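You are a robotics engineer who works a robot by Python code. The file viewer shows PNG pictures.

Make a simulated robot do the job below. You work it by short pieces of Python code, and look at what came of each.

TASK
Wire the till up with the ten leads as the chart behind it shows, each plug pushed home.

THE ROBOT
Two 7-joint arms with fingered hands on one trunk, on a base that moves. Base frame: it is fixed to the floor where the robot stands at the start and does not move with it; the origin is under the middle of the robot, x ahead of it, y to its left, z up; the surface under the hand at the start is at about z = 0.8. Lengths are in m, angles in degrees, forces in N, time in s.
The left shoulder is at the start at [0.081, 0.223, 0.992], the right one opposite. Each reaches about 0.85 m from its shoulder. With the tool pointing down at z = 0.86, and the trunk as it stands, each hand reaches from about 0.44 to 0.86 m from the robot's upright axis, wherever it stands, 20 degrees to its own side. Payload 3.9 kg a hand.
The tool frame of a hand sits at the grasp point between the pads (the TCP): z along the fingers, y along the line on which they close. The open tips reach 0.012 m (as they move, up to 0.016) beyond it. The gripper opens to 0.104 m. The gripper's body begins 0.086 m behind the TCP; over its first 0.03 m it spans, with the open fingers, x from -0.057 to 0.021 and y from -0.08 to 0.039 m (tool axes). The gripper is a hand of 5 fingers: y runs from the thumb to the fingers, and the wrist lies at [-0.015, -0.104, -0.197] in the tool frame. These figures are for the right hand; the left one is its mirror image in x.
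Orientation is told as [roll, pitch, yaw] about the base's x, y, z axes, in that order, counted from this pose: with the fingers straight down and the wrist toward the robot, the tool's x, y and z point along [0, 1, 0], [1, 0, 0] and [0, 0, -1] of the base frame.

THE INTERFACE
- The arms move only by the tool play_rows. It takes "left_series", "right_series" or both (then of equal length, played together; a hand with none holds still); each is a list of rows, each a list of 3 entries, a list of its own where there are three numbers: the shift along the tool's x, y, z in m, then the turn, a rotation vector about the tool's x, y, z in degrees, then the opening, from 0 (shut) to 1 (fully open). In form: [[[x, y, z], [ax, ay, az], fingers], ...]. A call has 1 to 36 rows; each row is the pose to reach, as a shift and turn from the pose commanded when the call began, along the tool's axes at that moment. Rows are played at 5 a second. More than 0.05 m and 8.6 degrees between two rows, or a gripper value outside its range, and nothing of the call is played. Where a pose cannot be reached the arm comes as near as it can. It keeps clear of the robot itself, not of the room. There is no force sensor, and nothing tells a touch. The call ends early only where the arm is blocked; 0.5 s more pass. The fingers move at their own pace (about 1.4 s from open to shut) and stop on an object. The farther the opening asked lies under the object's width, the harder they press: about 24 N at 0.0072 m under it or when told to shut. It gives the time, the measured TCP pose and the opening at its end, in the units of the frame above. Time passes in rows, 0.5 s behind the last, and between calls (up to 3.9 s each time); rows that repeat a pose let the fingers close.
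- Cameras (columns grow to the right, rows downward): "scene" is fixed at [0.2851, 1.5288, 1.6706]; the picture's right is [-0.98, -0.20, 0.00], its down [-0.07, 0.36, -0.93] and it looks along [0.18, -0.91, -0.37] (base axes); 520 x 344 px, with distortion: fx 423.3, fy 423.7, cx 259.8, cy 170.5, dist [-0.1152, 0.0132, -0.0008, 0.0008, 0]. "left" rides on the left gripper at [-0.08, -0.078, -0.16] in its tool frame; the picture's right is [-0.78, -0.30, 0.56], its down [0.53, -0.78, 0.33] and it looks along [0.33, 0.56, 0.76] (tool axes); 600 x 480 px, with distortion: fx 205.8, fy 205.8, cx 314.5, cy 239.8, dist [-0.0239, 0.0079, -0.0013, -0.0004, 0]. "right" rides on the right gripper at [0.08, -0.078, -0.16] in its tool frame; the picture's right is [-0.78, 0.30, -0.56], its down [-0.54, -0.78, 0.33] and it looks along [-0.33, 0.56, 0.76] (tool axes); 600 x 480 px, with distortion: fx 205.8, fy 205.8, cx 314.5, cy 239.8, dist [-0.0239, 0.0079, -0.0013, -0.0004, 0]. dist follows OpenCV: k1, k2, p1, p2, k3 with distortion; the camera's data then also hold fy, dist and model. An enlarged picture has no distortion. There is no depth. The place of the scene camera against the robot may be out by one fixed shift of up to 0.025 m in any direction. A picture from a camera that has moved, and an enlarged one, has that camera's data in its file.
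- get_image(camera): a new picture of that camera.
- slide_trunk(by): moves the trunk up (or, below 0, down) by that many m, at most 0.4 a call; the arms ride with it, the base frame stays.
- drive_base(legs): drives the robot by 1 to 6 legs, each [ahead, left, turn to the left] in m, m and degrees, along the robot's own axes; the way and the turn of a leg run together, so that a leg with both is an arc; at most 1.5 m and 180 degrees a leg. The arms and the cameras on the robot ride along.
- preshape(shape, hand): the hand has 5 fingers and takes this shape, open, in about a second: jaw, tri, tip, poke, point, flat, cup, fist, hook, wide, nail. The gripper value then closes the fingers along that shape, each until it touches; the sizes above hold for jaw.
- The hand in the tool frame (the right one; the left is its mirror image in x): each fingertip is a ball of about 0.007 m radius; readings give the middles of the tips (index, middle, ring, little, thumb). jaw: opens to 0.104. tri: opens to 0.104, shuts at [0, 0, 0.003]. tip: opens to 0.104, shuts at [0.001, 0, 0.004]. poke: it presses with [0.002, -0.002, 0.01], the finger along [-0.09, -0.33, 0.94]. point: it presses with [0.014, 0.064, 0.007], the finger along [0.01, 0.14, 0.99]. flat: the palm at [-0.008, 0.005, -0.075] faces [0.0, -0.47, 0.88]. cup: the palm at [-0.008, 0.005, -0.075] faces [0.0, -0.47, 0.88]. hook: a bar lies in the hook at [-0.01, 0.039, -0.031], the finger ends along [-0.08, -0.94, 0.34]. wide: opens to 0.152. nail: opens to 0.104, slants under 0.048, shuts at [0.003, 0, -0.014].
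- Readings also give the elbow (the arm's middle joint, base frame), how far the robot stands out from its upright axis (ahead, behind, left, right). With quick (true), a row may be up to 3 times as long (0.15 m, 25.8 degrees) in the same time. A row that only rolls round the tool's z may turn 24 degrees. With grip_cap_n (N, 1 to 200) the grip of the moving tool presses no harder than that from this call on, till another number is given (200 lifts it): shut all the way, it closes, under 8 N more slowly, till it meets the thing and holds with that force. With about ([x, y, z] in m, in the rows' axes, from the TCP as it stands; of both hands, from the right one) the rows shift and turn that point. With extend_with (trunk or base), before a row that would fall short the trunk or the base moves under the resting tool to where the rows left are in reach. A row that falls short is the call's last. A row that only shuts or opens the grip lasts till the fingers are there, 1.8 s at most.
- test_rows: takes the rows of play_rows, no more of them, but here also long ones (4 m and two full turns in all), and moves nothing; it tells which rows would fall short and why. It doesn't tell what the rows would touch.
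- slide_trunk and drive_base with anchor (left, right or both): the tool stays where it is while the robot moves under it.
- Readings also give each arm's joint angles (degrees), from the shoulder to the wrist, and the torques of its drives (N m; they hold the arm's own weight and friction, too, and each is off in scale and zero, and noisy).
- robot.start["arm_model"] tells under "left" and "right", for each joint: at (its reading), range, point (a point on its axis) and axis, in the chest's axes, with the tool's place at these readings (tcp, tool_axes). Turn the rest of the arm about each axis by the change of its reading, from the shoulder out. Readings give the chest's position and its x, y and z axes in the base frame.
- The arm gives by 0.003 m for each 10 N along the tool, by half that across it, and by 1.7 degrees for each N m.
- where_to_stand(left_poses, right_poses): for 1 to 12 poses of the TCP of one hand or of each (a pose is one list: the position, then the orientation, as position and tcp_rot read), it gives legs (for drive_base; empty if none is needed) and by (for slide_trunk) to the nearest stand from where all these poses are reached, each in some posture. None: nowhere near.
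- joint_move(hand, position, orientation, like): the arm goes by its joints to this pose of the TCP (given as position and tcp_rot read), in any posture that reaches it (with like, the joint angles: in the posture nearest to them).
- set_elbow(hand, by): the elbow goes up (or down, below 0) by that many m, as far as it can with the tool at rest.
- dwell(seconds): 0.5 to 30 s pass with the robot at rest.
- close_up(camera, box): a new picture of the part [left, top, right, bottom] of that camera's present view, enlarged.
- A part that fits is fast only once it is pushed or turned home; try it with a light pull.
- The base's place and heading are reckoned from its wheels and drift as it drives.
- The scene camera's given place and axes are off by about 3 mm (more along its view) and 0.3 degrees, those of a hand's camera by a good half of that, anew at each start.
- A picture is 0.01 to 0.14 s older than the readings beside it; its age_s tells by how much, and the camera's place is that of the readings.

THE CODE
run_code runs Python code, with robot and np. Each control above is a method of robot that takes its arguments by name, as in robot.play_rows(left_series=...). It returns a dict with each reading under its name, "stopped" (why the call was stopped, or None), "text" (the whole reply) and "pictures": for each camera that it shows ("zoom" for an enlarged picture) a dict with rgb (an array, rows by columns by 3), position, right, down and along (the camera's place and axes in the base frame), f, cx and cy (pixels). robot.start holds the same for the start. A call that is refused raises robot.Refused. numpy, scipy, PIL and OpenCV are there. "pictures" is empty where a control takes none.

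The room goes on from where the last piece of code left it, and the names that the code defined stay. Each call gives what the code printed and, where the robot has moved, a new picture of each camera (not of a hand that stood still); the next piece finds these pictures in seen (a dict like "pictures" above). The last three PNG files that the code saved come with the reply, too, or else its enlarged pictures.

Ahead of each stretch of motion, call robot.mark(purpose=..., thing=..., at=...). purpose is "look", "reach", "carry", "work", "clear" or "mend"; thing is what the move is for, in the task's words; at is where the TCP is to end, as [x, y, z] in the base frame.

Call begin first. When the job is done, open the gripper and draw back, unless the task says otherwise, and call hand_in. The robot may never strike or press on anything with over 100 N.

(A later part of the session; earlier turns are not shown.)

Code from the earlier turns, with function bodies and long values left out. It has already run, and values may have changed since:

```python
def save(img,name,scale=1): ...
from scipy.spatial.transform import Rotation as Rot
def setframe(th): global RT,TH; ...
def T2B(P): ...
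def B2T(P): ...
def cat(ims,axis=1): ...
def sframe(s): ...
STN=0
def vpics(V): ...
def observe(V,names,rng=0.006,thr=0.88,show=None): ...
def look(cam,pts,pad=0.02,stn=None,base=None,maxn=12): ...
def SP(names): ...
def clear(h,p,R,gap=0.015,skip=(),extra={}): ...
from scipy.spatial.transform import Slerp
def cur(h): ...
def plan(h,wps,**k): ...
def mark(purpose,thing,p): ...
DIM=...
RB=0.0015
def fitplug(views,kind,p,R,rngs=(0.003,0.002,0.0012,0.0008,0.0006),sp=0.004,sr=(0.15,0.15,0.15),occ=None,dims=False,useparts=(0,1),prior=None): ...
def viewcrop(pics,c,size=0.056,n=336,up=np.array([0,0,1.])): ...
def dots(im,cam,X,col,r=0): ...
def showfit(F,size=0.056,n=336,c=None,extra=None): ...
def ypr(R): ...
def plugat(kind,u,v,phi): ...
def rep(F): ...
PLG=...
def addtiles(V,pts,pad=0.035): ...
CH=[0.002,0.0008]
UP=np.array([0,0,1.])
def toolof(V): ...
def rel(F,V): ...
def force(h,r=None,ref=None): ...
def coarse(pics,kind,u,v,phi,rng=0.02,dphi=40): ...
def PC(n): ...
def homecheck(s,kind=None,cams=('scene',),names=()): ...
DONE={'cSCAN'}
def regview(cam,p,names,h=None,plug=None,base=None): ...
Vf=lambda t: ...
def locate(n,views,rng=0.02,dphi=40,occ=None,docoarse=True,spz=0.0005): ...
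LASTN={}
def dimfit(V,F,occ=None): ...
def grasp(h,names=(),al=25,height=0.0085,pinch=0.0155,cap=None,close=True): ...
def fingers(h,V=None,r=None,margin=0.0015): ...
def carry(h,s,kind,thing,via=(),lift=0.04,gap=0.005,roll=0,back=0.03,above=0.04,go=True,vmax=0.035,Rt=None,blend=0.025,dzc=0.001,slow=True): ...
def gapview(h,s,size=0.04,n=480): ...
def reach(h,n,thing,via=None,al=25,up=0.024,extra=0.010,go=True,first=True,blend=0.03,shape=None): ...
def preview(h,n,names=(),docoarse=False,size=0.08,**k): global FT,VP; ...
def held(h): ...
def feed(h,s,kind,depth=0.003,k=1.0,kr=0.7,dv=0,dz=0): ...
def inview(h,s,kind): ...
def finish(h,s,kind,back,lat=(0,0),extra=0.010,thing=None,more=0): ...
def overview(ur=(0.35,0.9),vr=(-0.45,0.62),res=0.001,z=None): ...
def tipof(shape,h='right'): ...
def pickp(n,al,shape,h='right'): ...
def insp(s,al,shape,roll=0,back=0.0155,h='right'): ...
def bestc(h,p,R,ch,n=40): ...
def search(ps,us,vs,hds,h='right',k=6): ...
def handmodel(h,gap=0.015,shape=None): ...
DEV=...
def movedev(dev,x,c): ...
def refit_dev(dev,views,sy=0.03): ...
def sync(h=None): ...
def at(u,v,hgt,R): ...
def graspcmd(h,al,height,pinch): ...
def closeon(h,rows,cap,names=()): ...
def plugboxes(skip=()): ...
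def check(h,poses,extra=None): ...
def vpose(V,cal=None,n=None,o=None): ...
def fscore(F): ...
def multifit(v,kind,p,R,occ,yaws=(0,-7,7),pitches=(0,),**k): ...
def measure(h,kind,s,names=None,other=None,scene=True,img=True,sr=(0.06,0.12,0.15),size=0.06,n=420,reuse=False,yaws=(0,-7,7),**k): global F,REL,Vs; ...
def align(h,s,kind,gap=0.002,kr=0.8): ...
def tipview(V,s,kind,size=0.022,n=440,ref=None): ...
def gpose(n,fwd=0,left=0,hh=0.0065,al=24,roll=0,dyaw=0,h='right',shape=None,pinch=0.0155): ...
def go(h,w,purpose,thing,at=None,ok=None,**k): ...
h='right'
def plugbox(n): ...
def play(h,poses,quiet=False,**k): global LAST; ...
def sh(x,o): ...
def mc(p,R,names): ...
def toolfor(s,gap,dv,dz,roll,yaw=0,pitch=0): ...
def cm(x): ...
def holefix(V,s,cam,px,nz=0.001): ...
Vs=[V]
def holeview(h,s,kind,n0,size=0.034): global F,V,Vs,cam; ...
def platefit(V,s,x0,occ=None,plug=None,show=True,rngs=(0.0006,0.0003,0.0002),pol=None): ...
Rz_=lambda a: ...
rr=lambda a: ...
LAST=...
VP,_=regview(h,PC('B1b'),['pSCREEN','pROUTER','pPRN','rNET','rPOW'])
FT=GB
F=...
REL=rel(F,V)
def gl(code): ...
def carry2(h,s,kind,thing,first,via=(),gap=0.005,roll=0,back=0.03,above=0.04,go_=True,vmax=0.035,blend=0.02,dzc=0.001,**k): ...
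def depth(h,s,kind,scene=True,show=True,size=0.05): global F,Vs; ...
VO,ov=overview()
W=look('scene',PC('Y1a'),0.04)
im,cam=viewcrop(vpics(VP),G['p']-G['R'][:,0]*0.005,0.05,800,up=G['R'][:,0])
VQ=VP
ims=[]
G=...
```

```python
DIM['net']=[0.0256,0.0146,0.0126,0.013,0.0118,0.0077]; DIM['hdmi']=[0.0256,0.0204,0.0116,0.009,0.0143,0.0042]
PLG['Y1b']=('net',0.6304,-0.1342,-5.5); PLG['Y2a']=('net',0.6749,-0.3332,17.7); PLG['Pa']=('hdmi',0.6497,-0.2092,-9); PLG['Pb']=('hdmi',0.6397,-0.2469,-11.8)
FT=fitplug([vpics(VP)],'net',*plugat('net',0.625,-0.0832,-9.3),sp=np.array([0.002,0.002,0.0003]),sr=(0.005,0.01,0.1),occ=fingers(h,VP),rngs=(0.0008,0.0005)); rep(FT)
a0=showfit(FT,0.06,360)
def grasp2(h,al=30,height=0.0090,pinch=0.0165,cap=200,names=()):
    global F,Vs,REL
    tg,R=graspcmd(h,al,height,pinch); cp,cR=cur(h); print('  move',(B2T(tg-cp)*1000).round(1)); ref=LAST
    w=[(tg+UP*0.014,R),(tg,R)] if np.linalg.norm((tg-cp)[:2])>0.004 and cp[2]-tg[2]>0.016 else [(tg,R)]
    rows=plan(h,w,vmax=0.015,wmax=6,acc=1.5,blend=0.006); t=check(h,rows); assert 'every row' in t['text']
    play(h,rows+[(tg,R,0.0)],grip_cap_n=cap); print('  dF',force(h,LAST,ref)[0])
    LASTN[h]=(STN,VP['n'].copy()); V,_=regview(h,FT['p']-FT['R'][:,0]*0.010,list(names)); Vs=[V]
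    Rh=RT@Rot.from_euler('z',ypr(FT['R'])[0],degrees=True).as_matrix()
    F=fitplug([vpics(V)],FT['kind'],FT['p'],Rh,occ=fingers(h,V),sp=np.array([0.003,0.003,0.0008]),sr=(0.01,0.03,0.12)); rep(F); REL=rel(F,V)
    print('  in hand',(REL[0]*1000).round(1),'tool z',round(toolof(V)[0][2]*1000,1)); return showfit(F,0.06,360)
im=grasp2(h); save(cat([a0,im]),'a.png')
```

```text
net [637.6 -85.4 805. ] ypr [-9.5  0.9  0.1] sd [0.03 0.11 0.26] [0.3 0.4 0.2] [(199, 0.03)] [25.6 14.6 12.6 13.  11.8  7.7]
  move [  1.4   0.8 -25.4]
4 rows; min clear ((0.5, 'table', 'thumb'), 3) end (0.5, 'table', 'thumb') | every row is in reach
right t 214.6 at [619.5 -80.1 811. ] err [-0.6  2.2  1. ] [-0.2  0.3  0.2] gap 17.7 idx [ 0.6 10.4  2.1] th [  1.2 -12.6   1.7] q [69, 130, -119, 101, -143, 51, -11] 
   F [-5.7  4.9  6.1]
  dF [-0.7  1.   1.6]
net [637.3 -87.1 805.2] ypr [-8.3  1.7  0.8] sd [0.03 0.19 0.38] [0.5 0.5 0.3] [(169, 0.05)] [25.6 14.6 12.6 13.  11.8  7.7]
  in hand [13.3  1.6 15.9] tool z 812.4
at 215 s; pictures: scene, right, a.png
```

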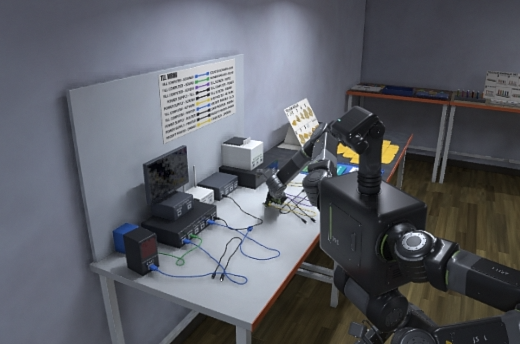

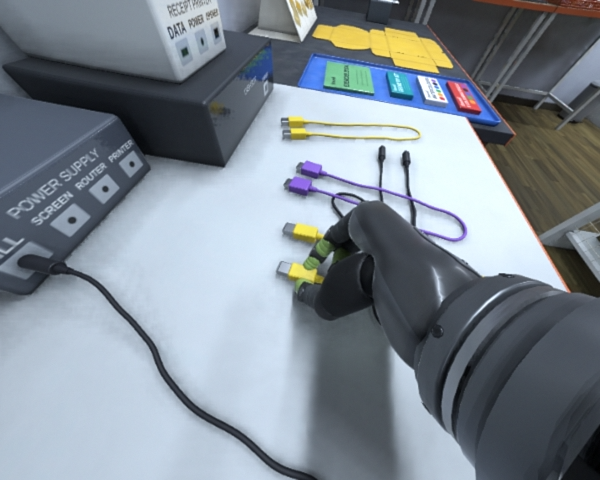

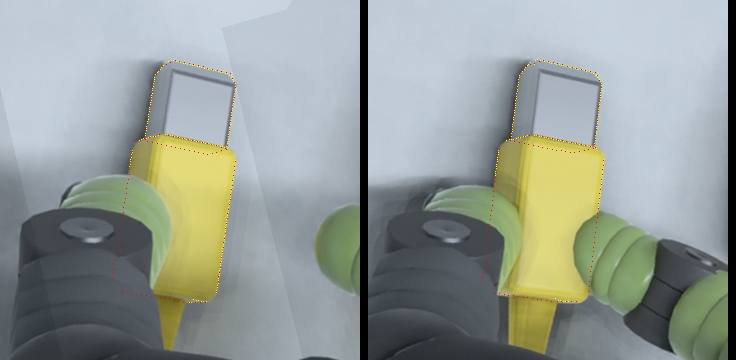

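```python
V,_=regview(h,F['p']-F['R'][:,0]*0.010,['pSCREEN','pROUTER','pPRN']); Vs=[V]; W=look('scene',F['p']-F['R'][:,0]*0.012,0.04)
F=fitplug([vpics(V),vpics(W)],'net',F['p'],F['R'],occ=fingers(h,V,margin=0.001),sp=np.array([0.003,0.003,0.002]),sr=(0.1,0.1,0.12)); rep(F); REL=rel(F,V)
print((REL[0]*1000).round(1),toolof(V)[0][2]); save(showfit(F,0.06,560),'a.png')
```

```text
net [640.3 -86.8 805.9] ypr [-11.5   5.8   2.8] sd [0.03 0.07 0.11] [0.7 0.3 0.2] [(177, 0.04), (93, 0.19)] [25.6 14.6 12.6 13.  11.8  7.7]
[16.4  1.6 15.3] 0.8110428327195289
at 219 s; pictures: a.png
```

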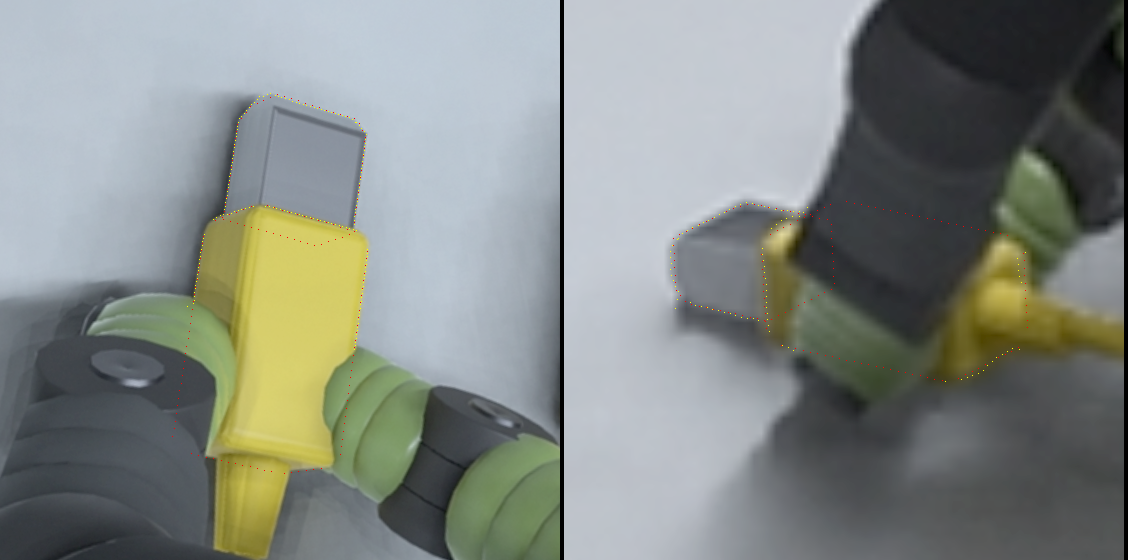

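```python
V,_=regview(h,F['p']-F['R'][:,0]*0.010,['pSCREEN','pROUTER','pPRN']); Vs=[V]; W=look('scene',F['p']-F['R'][:,0]*0.012,0.04)
F=fitplug([vpics(V),vpics(W)],'net',F['p'],F['R'],occ=fingers(h,V,margin=0.001),sp=np.array([0.003,0.003,0.002]),sr=(0.1,0.1,0.12)); rep(F); REL=rel(F,V)
print((REL[0]*1000).round(1),toolof(V)[0][2]); save(showfit(F,0.06,560),'a.png')
```

```text
net [640.6 -86.  806.6] ypr [-8.8  7.9  2.3] sd [0.03 0.06 0.11] [0.7 0.3 0.2] [(181, 0.04), (92, 0.21)] [25.6 14.6 12.6 13.  11.8  7.7]
[16.8  0.8 15.1] 0.8113456739999478
at 223 s; pictures: a.png
```

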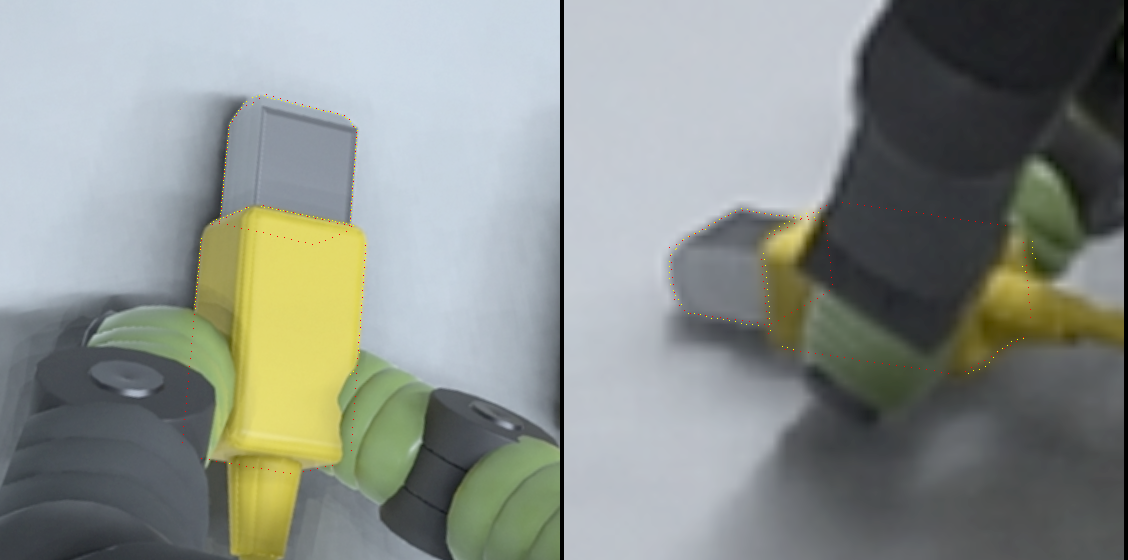

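```python
r=carry2(h,'cNET','net','yellow lead to the computer NETWORK socket',[(0.01,0,0.022),(0.10,0.012,0.04)],via=[(0.735,0.02,0.865,0.4),(0.685,0.15,0.875,0.8)],above=0.04,vmax=0.03,grip_cap_n=12); print(r is True)
```

```text
22 rows; min clear ((12.5, 'boot_cPRN', 'index'), 21) end (12.5, 'boot_cPRN', 'index') | every row is in reach
right t 231.5 at [726.1 255.8 824.5] err [2.1 0.4 0.4] [-0.1  0.1 -0.2] gap 11.0 idx [1.  9.1 3. ] th [  1.  -12.5   2.6] q [62, 92, -90, 112, -142, 95, 6] 
   F [-3.9  1.6  2.4]
True
at 232 s; pictures: scene, right
```

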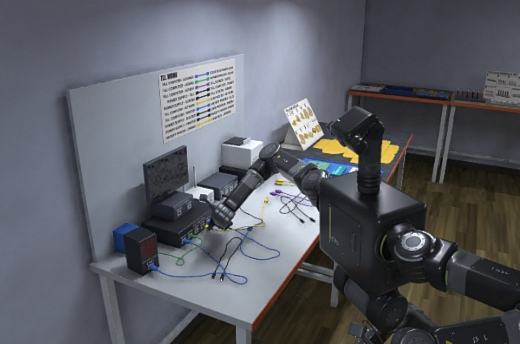

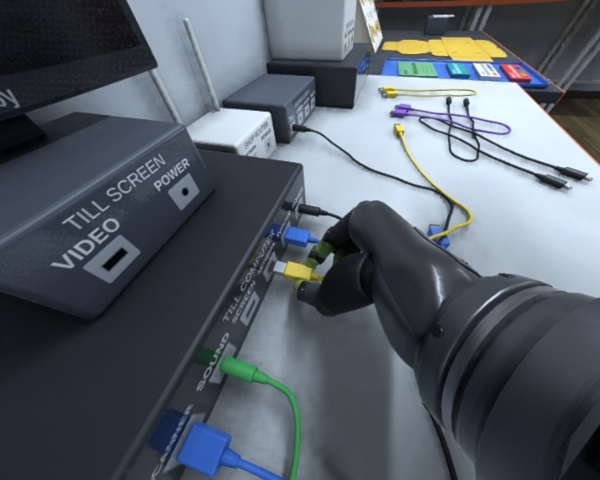

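```python
VO,ov=overview(); save(ov,'b.png')
e=measure(h,'net','cNET',sr=(0.06,0.12,0.15))
```

```text
own ['cSCREEN', 'sPOW', 'sVID', 'rPOW'] [-1.4, -0.8, -0.2] [-0.02, 0.06, -0.09] (308, 0.019)
  vs cNET tip [-2.49 -1.3  -0.95] face -15.5 ypr [-0.2  1.6  0.1] sd [0.2  0.47 0.79] [1.2 0.6 0.3] [(181, 0.06)]
  scene [-0.4, 0.1, 0.0] (50, 0.027)
  vs cNET tip [-2.92 -0.84 -0.09] face -15.9 ypr [-0.6  2.4 -2.3] sd [0.05 0.09 0.13] [0.6 0.4 0.2] [(200, 0.06), (102, 0.22)]
  in hand [18.2  0.1 15.7] actual-cmd [-0.9 -0.7  0.2]
at 234 s; pictures: b.png, a.png
```

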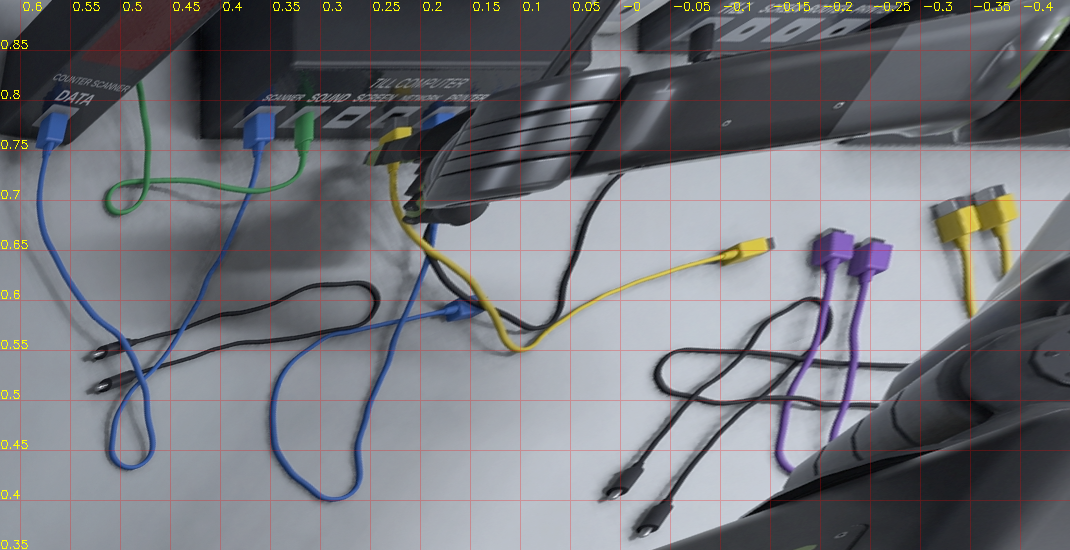

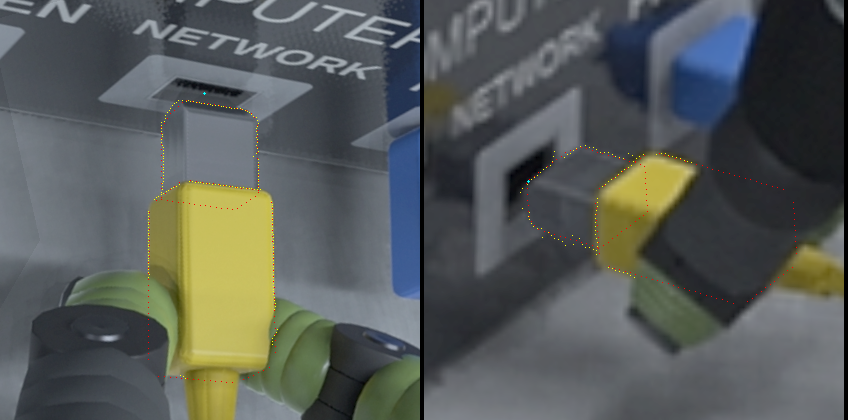

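```python
RFREE=LAST; mark('work','yellow plug into the computer NETWORK socket',cur(h)[0]+RT[:,0]*0.018)
play(h,feed(h,'cNET','net',depth=0.007,k=1.0,kr=0.6)); print(force(h,LAST,RFREE)[0]); depth(h,'cNET','net',size=0.06)
```

```text
right t 235.8 at [731.7 256.  822.9] err [-2.1 -0.1 -0.4] [-0.3  0.6 -0.1] gap 10.9 idx [0.7 9.6 2.5] th [ -0.5 -12.    2.4] q [61, 92, -90, 111, -143, 93, 6] 
   F [0.4 2.2 1.8]
[ 4.5  0.7 -0.6]
  reg ['cSCREEN', 'sPOW', 'sVID', 'rPOW'] [-0.5 -0.7 -0.1]
  vs cNET tip [3.68 0.99 1.26] face -9.2 ypr [ 4.7 -5.1 -0.4] sd [0.06 0.12 0.2 ] [0.7 0.7 0.5] [(95, 0.01), (46, 0.14)]
  in hand [17.3 -0.1 14.1]
at 236 s; pictures: scene, right, a.png
```

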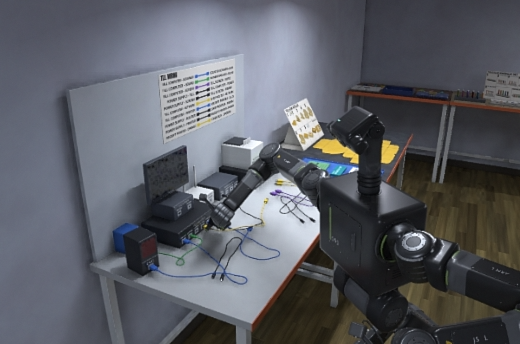

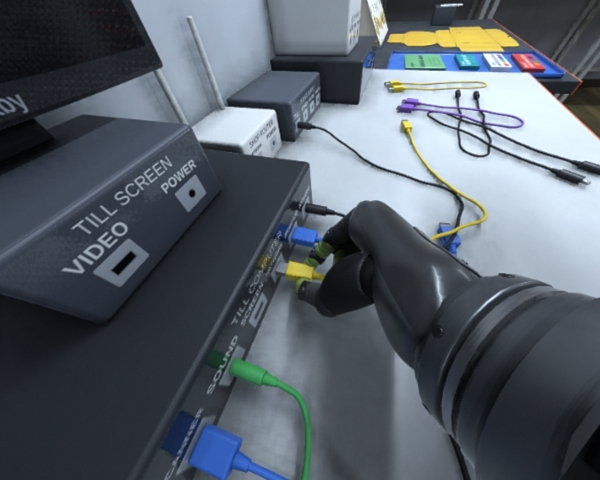

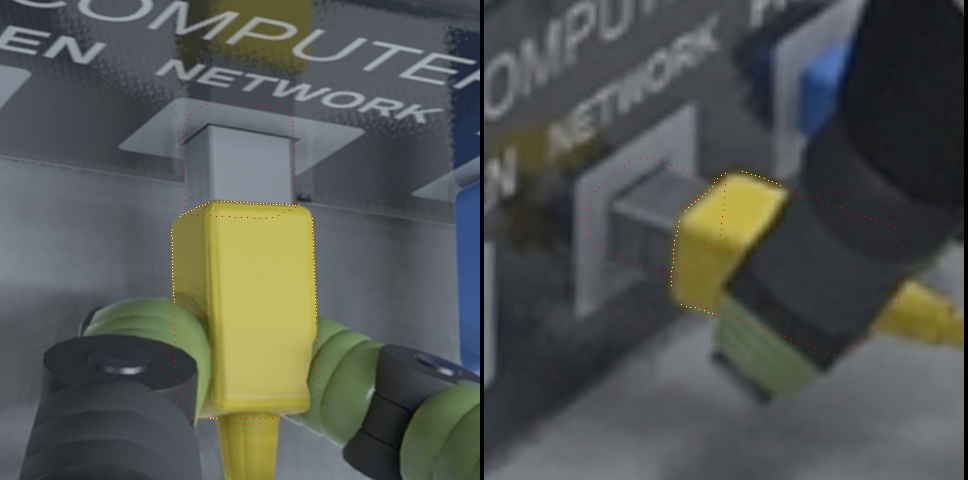

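```python
def pushrows(h,s,pts):
    cp,cR=cur(h); c,Rs=sframe(s); return [(cp+Rs@np.array(x)*1e-3,cR,0) for x in pts]
play(h,pushrows(h,'cNET',[[0.5,1.6,1.4],[2,2.8,2.2],[4.5,3.4,2.2],[7,4,2.2],[9.5,4.4,2.2],[12,4.8,2.2]]),grip_cap_n=200); print(force(h,LAST,RFREE)[0]); depth(h,'cNET','net',size=0.06)
```

```text
right t 237.5 at [743.6 259.2 826. ] err [-2.2 -1.6  0.5] [-0.2  0.6 -0.4] gap 9.3 idx [0.7 9.6 2.5] th [  0.5 -10.5   1.9] q [62, 91, -89, 108, -143, 93, 5] 
   F [9.3 4.5 0.5]
[13.3  3.  -1.9]
  reg ['cSCREEN', 'sPOW', 'sVID', 'rPOW'] [-1.2 -0.2 -0.2]
  vs cNET tip [13.    0.75  0.51] face 0.0 ypr [ 1.6 -1.   1.2] sd [0.07 0.12 0.19] [0.8 0.7 0.5] [(88, 0.04), (49, 0.11)]
  in hand [15.6  2.  15.4]
at 238 s; pictures: scene, right, a.png
```

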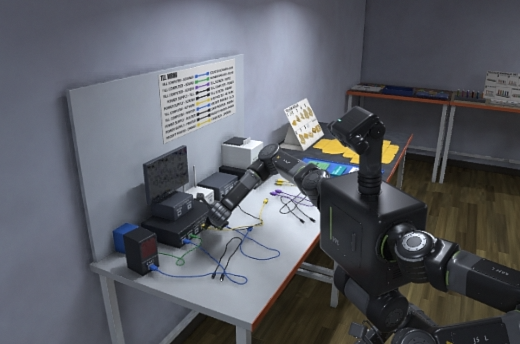

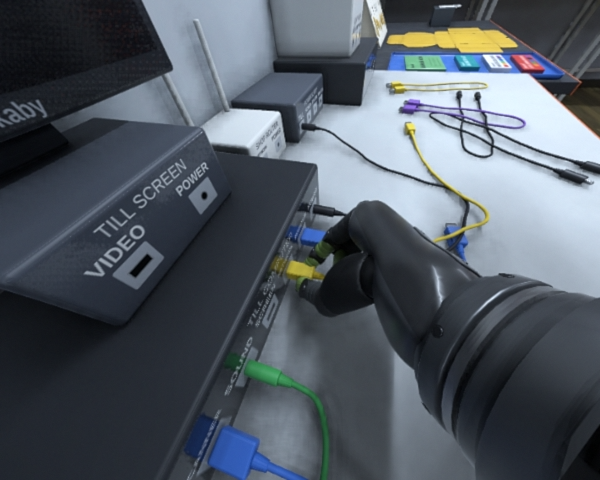

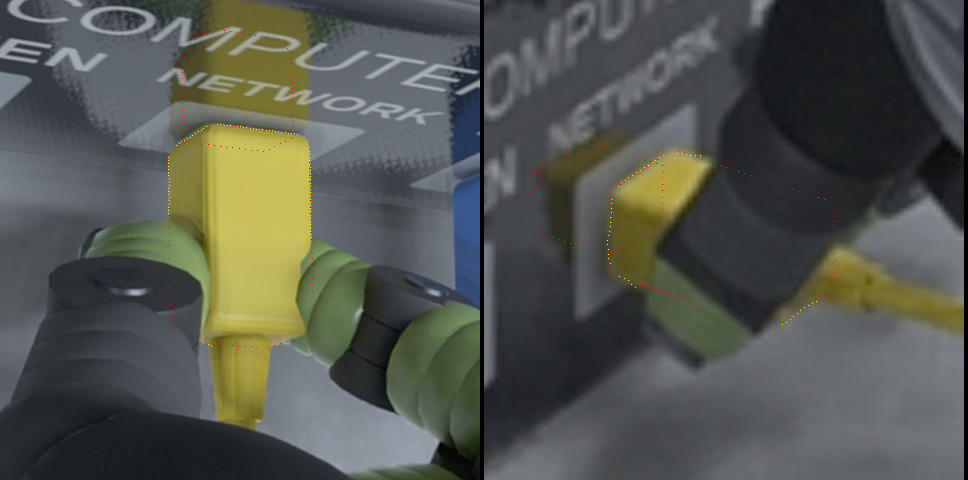

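```python
PLG['Y1b']=('net',0.650,-0.118,-72); W=look('scene',PC('Y1b'),0.04); G=locate('Y1b',[vpics(W)],rng=0.012,dphi=20)
finish(h,'cNET','net',back=8.5,lat=(-2,0),extra=0.009,thing='the computer NETWORK socket',more=2)
depth(h,'cNET','net',size=0.06)
ex=plugboxes()
for al in(25,30,35):
    p_,R_=insp('rNET',al,'tip',back=0.017); print(al,clear(h,p_,R_,0.012,extra=ex)[:3],clear(h,p_,R_,0.024,extra=ex)[:1])
```

```text
Y1b score 0.86 centre [ 646.5 -111.6  805.3] ypr [-77.6   1.1   0.2] [(122, 0.13)]
right t 238.7 at [740.7 260.1 824.7] err [ 3.4  1.2 -0.8] [ 0.   0.2 -0.3] gap 9.2 idx [0.1 8.9 2.9] th [  2.  -11.3   2.1] q [61, 92, -89, 110, -143, 93, 6] 
   F [-5.4  4.1  2.4]
right t 240.3 at [740.2 259.3 824.7] err [ 2.9  0.5 -0.8] [ 0.   0.3 -0.2] gap 23.4 idx [ 0.7 19.   3.9] th [ -0.5 -19.9   3.4] q [61, 92, -89, 110, -143, 93, 6] 
   F [-5.3  1.5  3.1]
  pull was [-0.1  2.6 -0.7] push was [14.6  3.  -2.6]
  reg ['cSCREEN', 'sPOW', 'sVID', 'rPOW'] [-0.5 -0.7 -0.2]
  vs cNET tip [12.91  0.45  0.3 ] face -0.1 ypr [-0.4  0.4  2.3] sd [0.06 0.1  0.17] [0.7 0.8 0.5] [(169, 0.05), (42, 0.08)]
  in hand [18.2  2.9 16.9]
25 [(0.3, 'mon', 'cam'), (8.6, 'router', 'index'), (10.7, 'comp', 'thumb')] [(0.3, 'mon', 'cam')]
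30 [(8.7, 'router', 'index'), (9.9, 'comp', 'thumb'), (17.7, 'mon', 'cam')] [(8.2, 'comp', 'thumb')]
35 [(8.7, 'router', 'index'), (9.4, 'comp', 'thumb'), (19.6, 'table', 'thumb')] [(7.6, 'comp', 'thumb')]
at 240 s; pictures: scene, right, a.png
```

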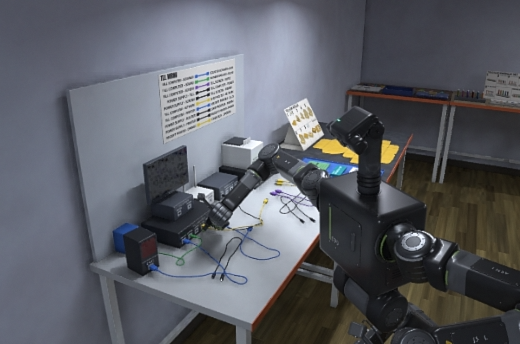

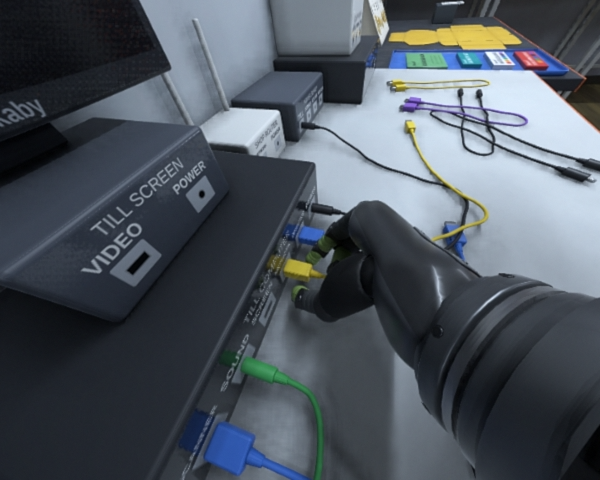

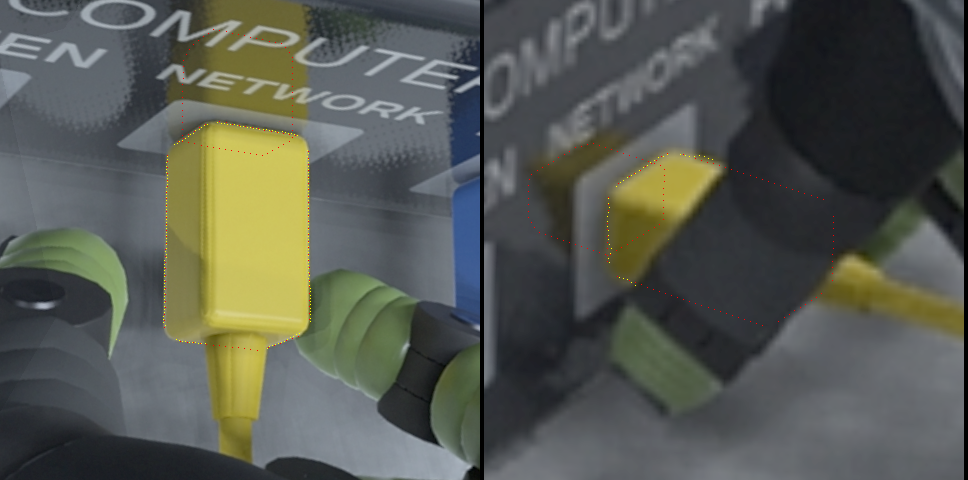

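```python
cp,cR=cur(h); pg,Rg=gpose('Y1b',al=35); sl=Slerp([0,1],Rot.from_matrix([cR,Rg]))
r=reach(h,'Y1b','other plug of the yellow network lead',via=[(T2B([0.68,0.12,0.875]),sl(0.45).as_matrix(),None)],al=35,up=0.024,extra=0.009); print(r is True)
```

```text
15 rows; min clear ((23.3, 'plug_cNET', 'thumb'), 2) end (25.8, 'table', 'thumb') | every row is in reach
right t 244.3 at [ 646.2 -104.9  835.4] err [0.7 1.8 0.2] [ 0.1  0.1 -0.1] gap 23.7 idx [ 0.7 19.   3.9] th [ -0.5 -19.9   3.4] q [69, 102, -111, 56, -95, 90, 4] 
   F [-2.1 -0.5 -3.3]
True
at 244 s; pictures: scene, right
```

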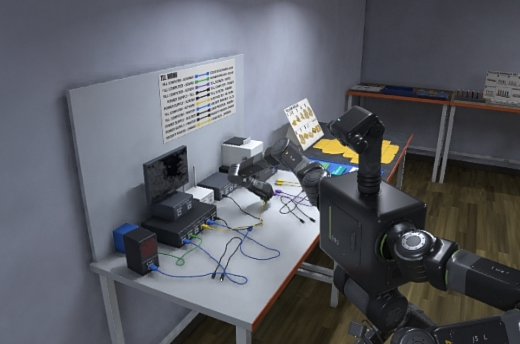

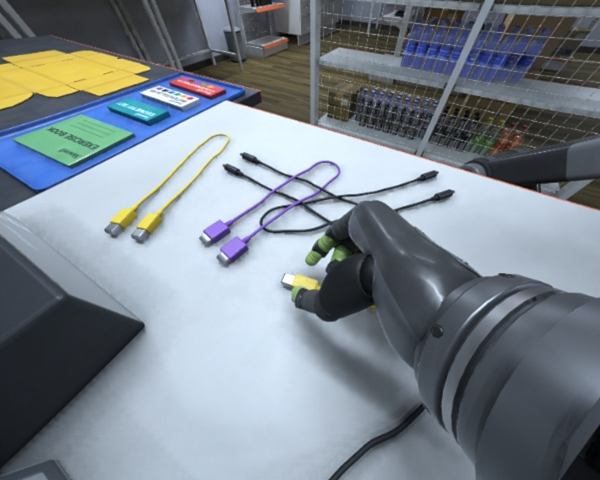

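```python
im=preview(h,'Y1b',['pSCREEN','pROUTER','pPRN'],size=0.07); save(im,'a.png')
tp,tR=toolof(VP); ft=np.array(LAST[h+'_fingertips']); print([(FT['R'].T@(tp+tR@f_-FT['p'])*1000).round(1).tolist() for f_ in ft[[0,4]]])
```

```text
[] [0. 0. 0.]
Y1b score 1.00 centre [ 645.7 -109.6  806.4] ypr [-82.3  11.2  -1.6] [(174, 0.11)]
[[-17.6, -19.4, 24.3], [-21.9, 19.3, 24.3]]
at 244 s; pictures: a.png
```

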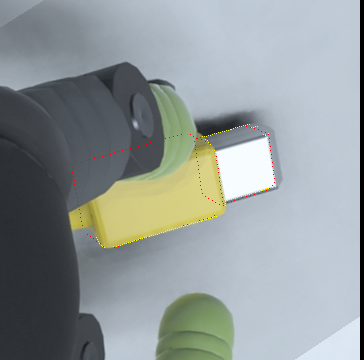

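```python
def locflat(h,n,views=None,occ=None):
    global FT
    kind,u,v,phi=PLG[n]; views=views or [vpics(VP)]; occ=fingers(h,VP) if occ is None else occ; b=None
    for dx in(0,0.002,-0.002):
        p_,R_=plugat(kind,u,v,phi)
        G=fitplug(views,kind,p_+R_[:,0]*dx,R_,sp=np.array([0.004,0.004,0.0003]),sr=(0.004,0.004,0.15),occ=occ,useparts=(0,),rngs=(0.003,0.002,0.001,0.0006))
        G=fitplug(views,kind,G['p'],G['R'],sp=np.array([0.002,0.002,0.0003]),sr=(0.004,0.004,0.1),occ=occ,rngs=(0.0007,0.0005))
        sc=G['st'][0][0]/(0.03+G['st'][0][1])
        if b is None or sc>b[0]: b=(sc,G)
    FT=b[1]; rep(FT); c=B2T(FT['p']-FT['R'][:,0]*DIM[kind][0]/2); PLG[n]=(kind,c[0],c[1],ypr(FT['R'])[0]); return showfit(FT,0.06,360)
PLG['Y1b']=('net',0.6460,-0.1105,-78); a0=locflat(h,'Y1b')
im=grasp2(h,al=35,height=0.0085,pinch=0.0155,cap=12); save(cat([a0,im]),'a.png')
```

```text
net [ 647.8 -123.   804.9] ypr [-78.3   0.    0.1] sd [0.11 0.06 0.26] [0.2 0.2 0.1] [(193, 0.03)] [25.6 14.6 12.6 13.  11.8  7.7]
  move [ -1.2  -0.3 -24.4]
4 rows; min clear ((1.5, 'table', 'thumb'), 3) end (1.5, 'table', 'thumb') | every row is in reach
right t 246.3 at [ 644.1 -105.6  812.5] err [-0.2  1.5  1.7] [-0.6  0.3 -0.1] gap 10.6 idx [ 1.1 13.   4.1] th [  1.2 -14.4   3.6] q [68, 98, -117, 52, -89, 86, 6] 
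   F [-2.4 -1.7 -7.7]
  dF [ 0.  -0.6 -3.7]
net [ 644.7 -123.4  803. ] ypr [-83.4   9.7  -0.7] sd [0.27 0.15 0.57] [0.5 0.5 0.3] [(143, 0.15)] [25.6 14.6 12.6 13.  11.8  7.7]
  in hand [ 7.4  2.  16.8] tool z 812.4
at 246 s; pictures: scene, right, a.png
```

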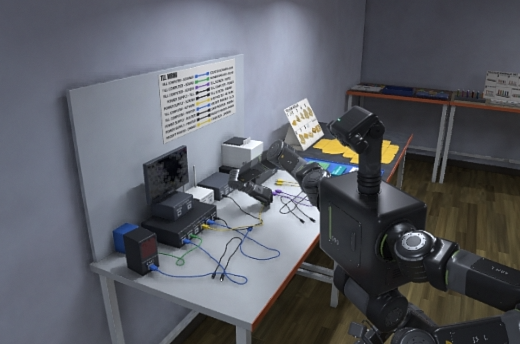

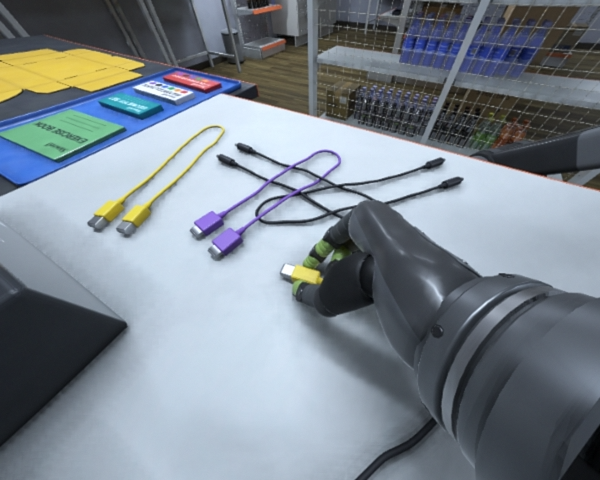

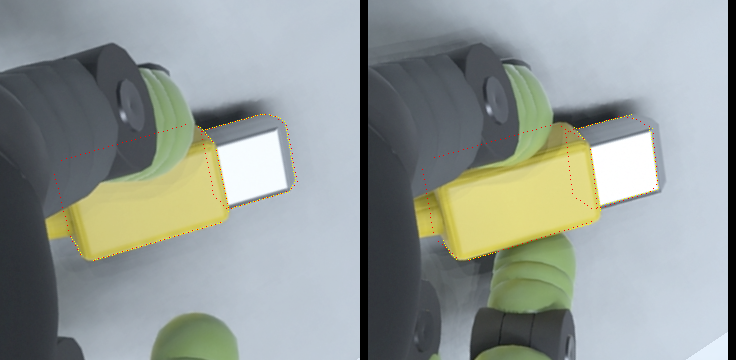

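```python
def heldflat(h,n,names=()):
    global F,REL,Vs,VP
    V,_=regview(h,PC(n),list(names)); VP=V; Vs=[V]; im=locflat(h,n); F=FT; REL=rel(F,V); print('  in hand',(REL[0]*1000).round(1)); return im
save(heldflat(h,'Y1b'),'a.png')
r=carry2(h,'rNET','net','yellow lead to the router NETWORK socket',[(-0.003,0.003,0.03)],via=[(0.70,-0.02,0.86,0.55)],above=0.03,back=0.07,vmax=0.03,go_=False)
for p_,R_,g_ in r[-9:]: print((B2T(p_)*1000).round(0),clear(h,p_,R_,0.012,extra=ex)[:3])
```

```text
net [ 645.6 -123.7  805.3] ypr [-80.    0.2   0.1] sd [0.12 0.06 0.24] [0.2 0.2 0.2] [(159, 0.05)] [25.6 14.6 12.6 13.  11.8  7.7]
  in hand [ 9.1  1.2 15.2]
19 rows; min clear ((8.8, 'comp', 'thumb'), 18) end (8.8, 'comp', 'thumb') | every row is in reach
[729.  28. 860.] [(50.3, 'table', 'thumb'), (80.3, 'comp', 'thumb'), (96.0, 'boot_pTILL', 'index')]
[742.  49. 859.] [(50.1, 'table', 'thumb'), (59.8, 'comp', 'thumb'), (89.2, 'plug_cPOW', 'thumb')]
[755.  71. 859.] [(38.4, 'comp', 'thumb'), (49.8, 'table', 'thumb'), (72.1, 'plug_cPOW', 'thumb')]
[775.  84. 854.] [(19.8, 'comp', 'thumb'), (44.3, 'table', 'thumb'), (58.3, 'plug_cPOW', 'thumb')]
[795.  85. 844.] [(14.1, 'comp', 'thumb'), (34.9, 'table', 'thumb'), (55.4, 'plug_cPOW', 'thumb')]
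[810.  85. 837.] [(10.9, 'comp', 'thumb'), (27.5, 'table', 'thumb'), (47.0, 'router', 'index')]
[822.  85. 832.] [(9.3, 'comp', 'thumb'), (22.8, 'table', 'thumb'), (35.1, 'router', 'index')]
[830.  85. 830.] [(8.9, 'comp', 'thumb'), (20.6, 'table', 'thumb'), (27.2, 'router', 'index')]
[834.  85. 829.] [(8.8, 'comp', 'thumb'), (19.8, 'table', 'thumb'), (23.6, 'router', 'index')]
at 246 s; pictures: scene, a.png
```

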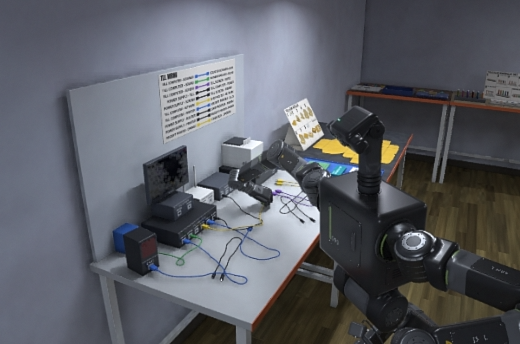

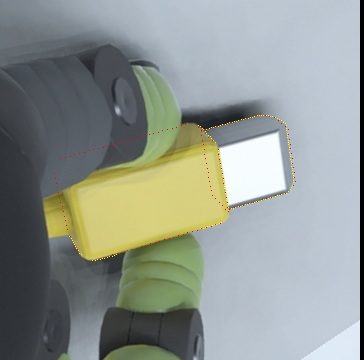

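```python
mark('carry','yellow lead to the router NETWORK socket',r[-1][0]); play(h,r); LASTN.pop(h,None)
```

```text
right t 250.5 at [835.8  85.8 828.6] err [ 2.1  1.2 -0.5] [-0.1  0.2 -0.4] gap 12.1 idx [ 1.5 11.6  4.6] th [  1.8 -13.    2.9] q [63, 101, -95, 81, -136, 60, -20] 
   F [-8.2  3.2  5.4]
at 250 s; pictures: scene, right
```

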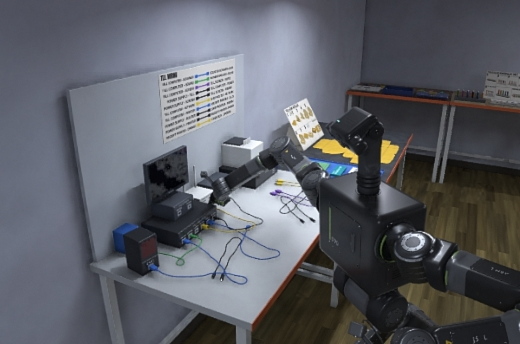

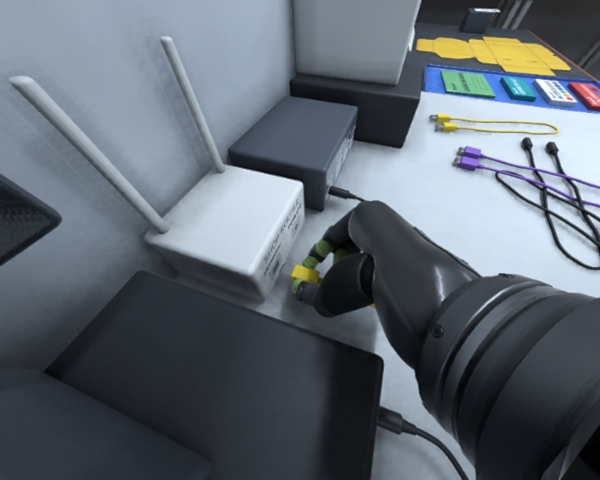

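```python
e=measure(h,'net','rNET',sr=(0.04,0.1,0.15),scene=False,n=600)
W=look('scene',SP(['rNET']),0.05); save(viewcrop(vpics(W),SP(['rNET'])[0],0.14,600)[0],'b.png')
```

```text
own ['rNET', 'rPOW', 'pSCREEN', 'pROUTER'] [-0.9, -1.2, 0.7] [0.03, 0.05, -0.02] (256, 0.022)
  vs rNET tip [-6.03 -0.8  -1.66] face -19.0 ypr [-0.7  0.8  2.4] sd [0.06 0.19 0.38] [1.1 0.4 0.3] [(155, 0.07)]
  in hand [ 9.4  1.4 15.5] actual-cmd [-1.1 -1.2 -0.6]
at 250 s; pictures: a.png, b.png
```

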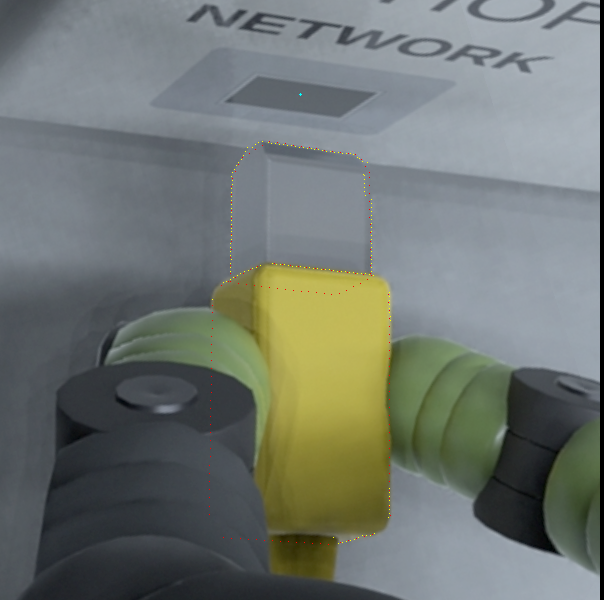

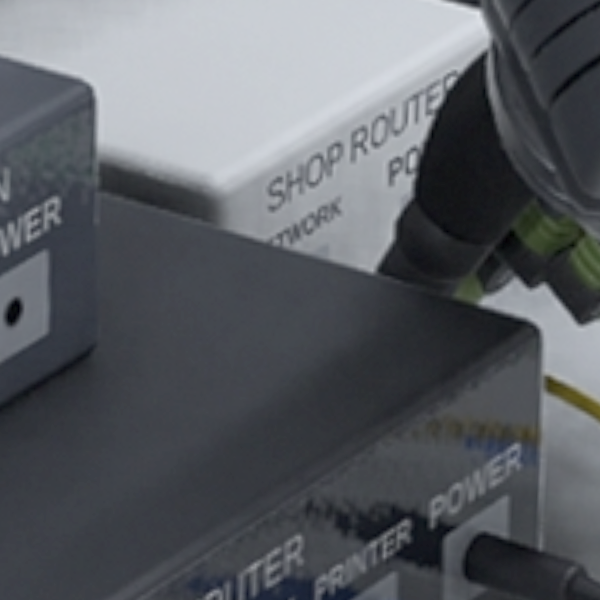

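```python
RFREE=LAST; mark('work','yellow plug into the router NETWORK socket',cur(h)[0]+RT[:,0]*0.02)
play(h,feed(h,'rNET','net',depth=0.006,k=0.7,kr=0.4)); print(force(h,LAST,RFREE)[0])
def devview(h,dev,fixed,s,size=0.07):
    """register on sockets of unmoved devices, then see how the pushed device has moved"""
    global V,Vs
    c,Rs=sframe(s); ss=[x for x in DEV[dev][0] if x not in DONE and x!=s]
    V,_=regview(h,c-Rs[:,0]*0.014,fixed); addtiles(V,SP(ss+[s]),0.025); Vs=[V]; o=observe(V,ss,rng=0.012,thr=0.8); print('  reg',list(V['obs']),(B2T(V['n'][:3])*1000).round(1),o)
    im,cam=viewcrop(vpics(V),c-Rs[:,0]*0.008,size,700,up=Rs[:,0]); dots(im,cam,c[None],(0,255,255)); return im
save(devview(h,'router',['pSCREEN','pROUTER','pPRN'],'rNET'),'a.png')
```

```text
right t 252.1 at [844.6  84.8 830.1] err [-1.1 -0.3  0. ] [ 0.   0.1 -0.2] gap 11.7 idx [ 1.5 11.6  4.6] th [  1.6 -12.9   2.7] q [63, 100, -95, 79, -136, 59, -21] 
   F [-3.7  3.3  3.6]
[ 4.6  0.1 -1.7]
  reg ['pSCREEN', 'rPOW'] [-0.9 -0.1  0. ] {'rPOW': [0.0, -0.1, 0.1]}
at 252 s; pictures: scene, right, a.png
```

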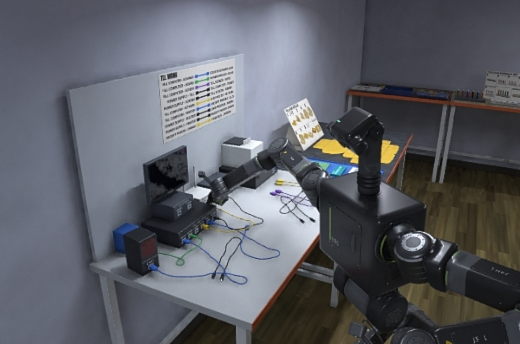

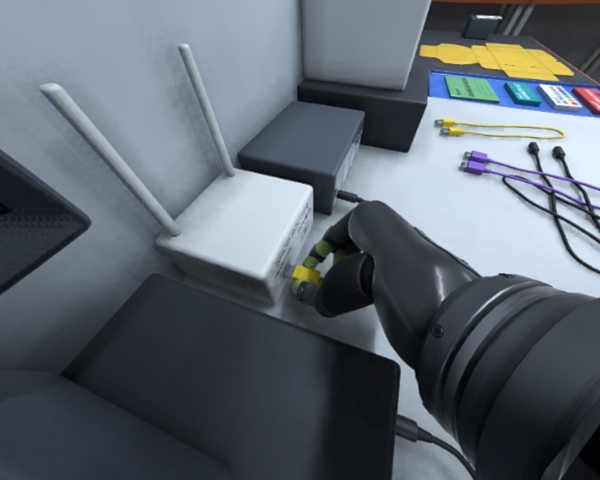

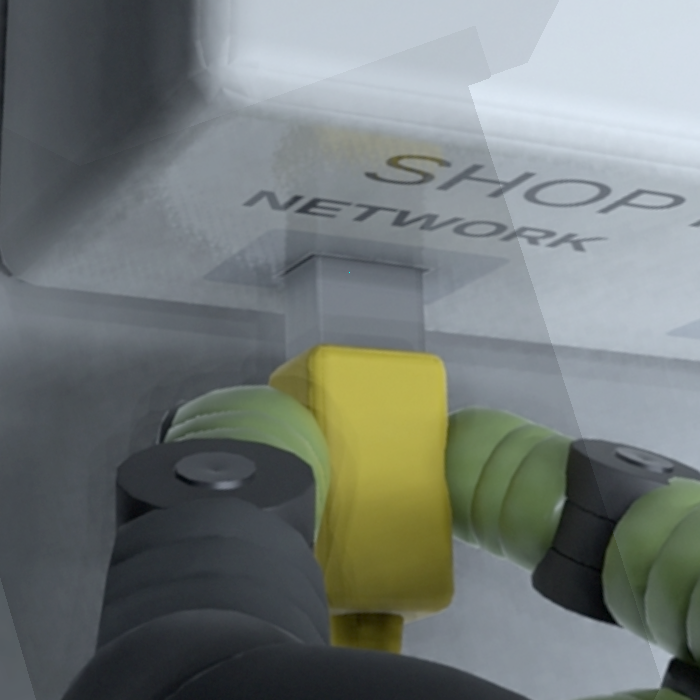

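```python
play(h,pushrows(h,'rNET',[[1,1.2,0.3],[3.5,1.8,0.5],[6,2.3,0.5],[8.5,2.8,0.5],[11,3.0,0.5]]),grip_cap_n=200); print(force(h,LAST,RFREE)[0])
save(devview(h,'router',['pSCREEN','pROUTER','pPRN'],'rNET'),'a.png')
```

```text
right t 253.5 at [852.1  86.4 831.8] err [-4.7 -1.8  1.2] [ 0.   0.5 -0.5] gap 10.0 idx [ 1.5 11.6  4.6] th [ -0.4 -11.4   2. ] q [63, 98, -94, 76, -135, 60, -23] 
   F [7.5 3.8 5.8]
[15.7  0.6  0.7]
  reg ['rPOW'] [-0.5 -1.4  0.7] {'rPOW': [0.0, 2.6, 3.8]}
at 254 s; pictures: scene, right, a.png
```

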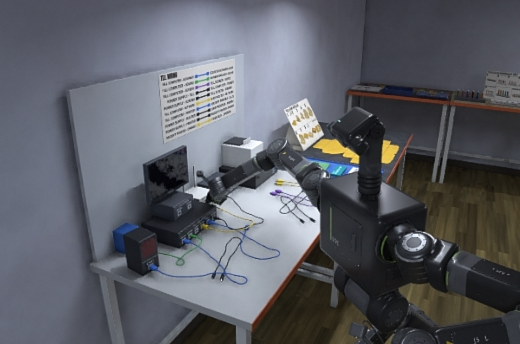

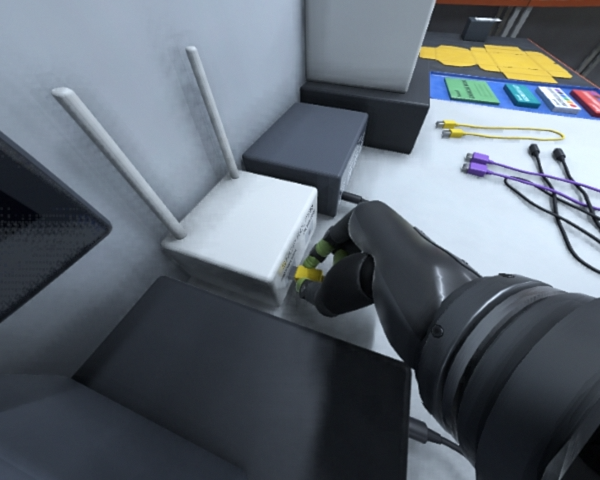

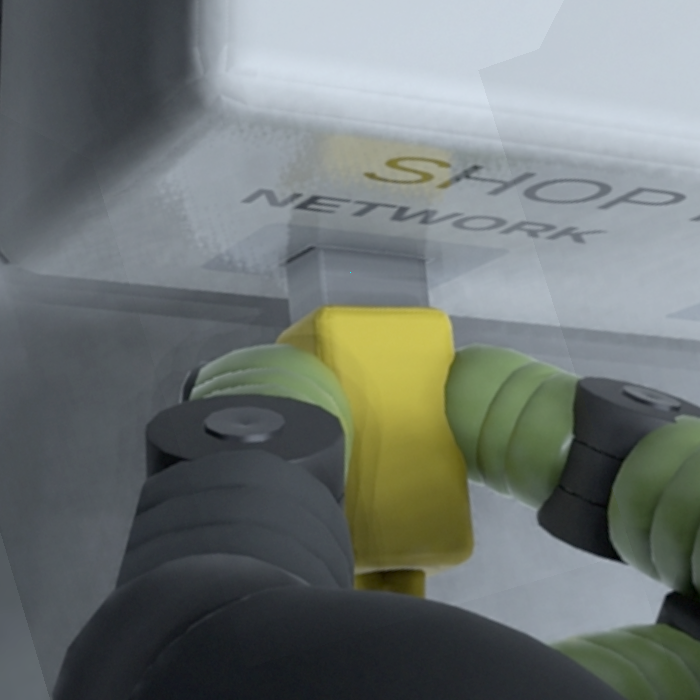

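```python
play(h,pushrows(h,'rNET',[[0,1.8,-0.3],[0.5,3.2,-0.6],[2.5,3.5,-0.6],[4.5,3.5,-0.6]])); print(force(h,LAST,RFREE)[0])
save(devview(h,'router',['pSCREEN','pROUTER','pPRN'],'rNET'),'a.png')
```

```text
right t 254.8 at [855.3  87.1 831. ] err [-6.  -4.5  1. ] [-0.3  0.4 -0.9] gap 10.0 idx [ 1.  12.8  3.8] th [-2.8 -9.7  1.5] q [63, 97, -94, 75, -135, 60, -23] 
   F [10.4  8.3  4.1]
[18.4  5.1 -0.9]
  reg ['rPOW'] [-0.5 -1.4  0.7] {'rPOW': [0.0, 8.0, 10.6]}
at 255 s; pictures: scene, right, a.png
```

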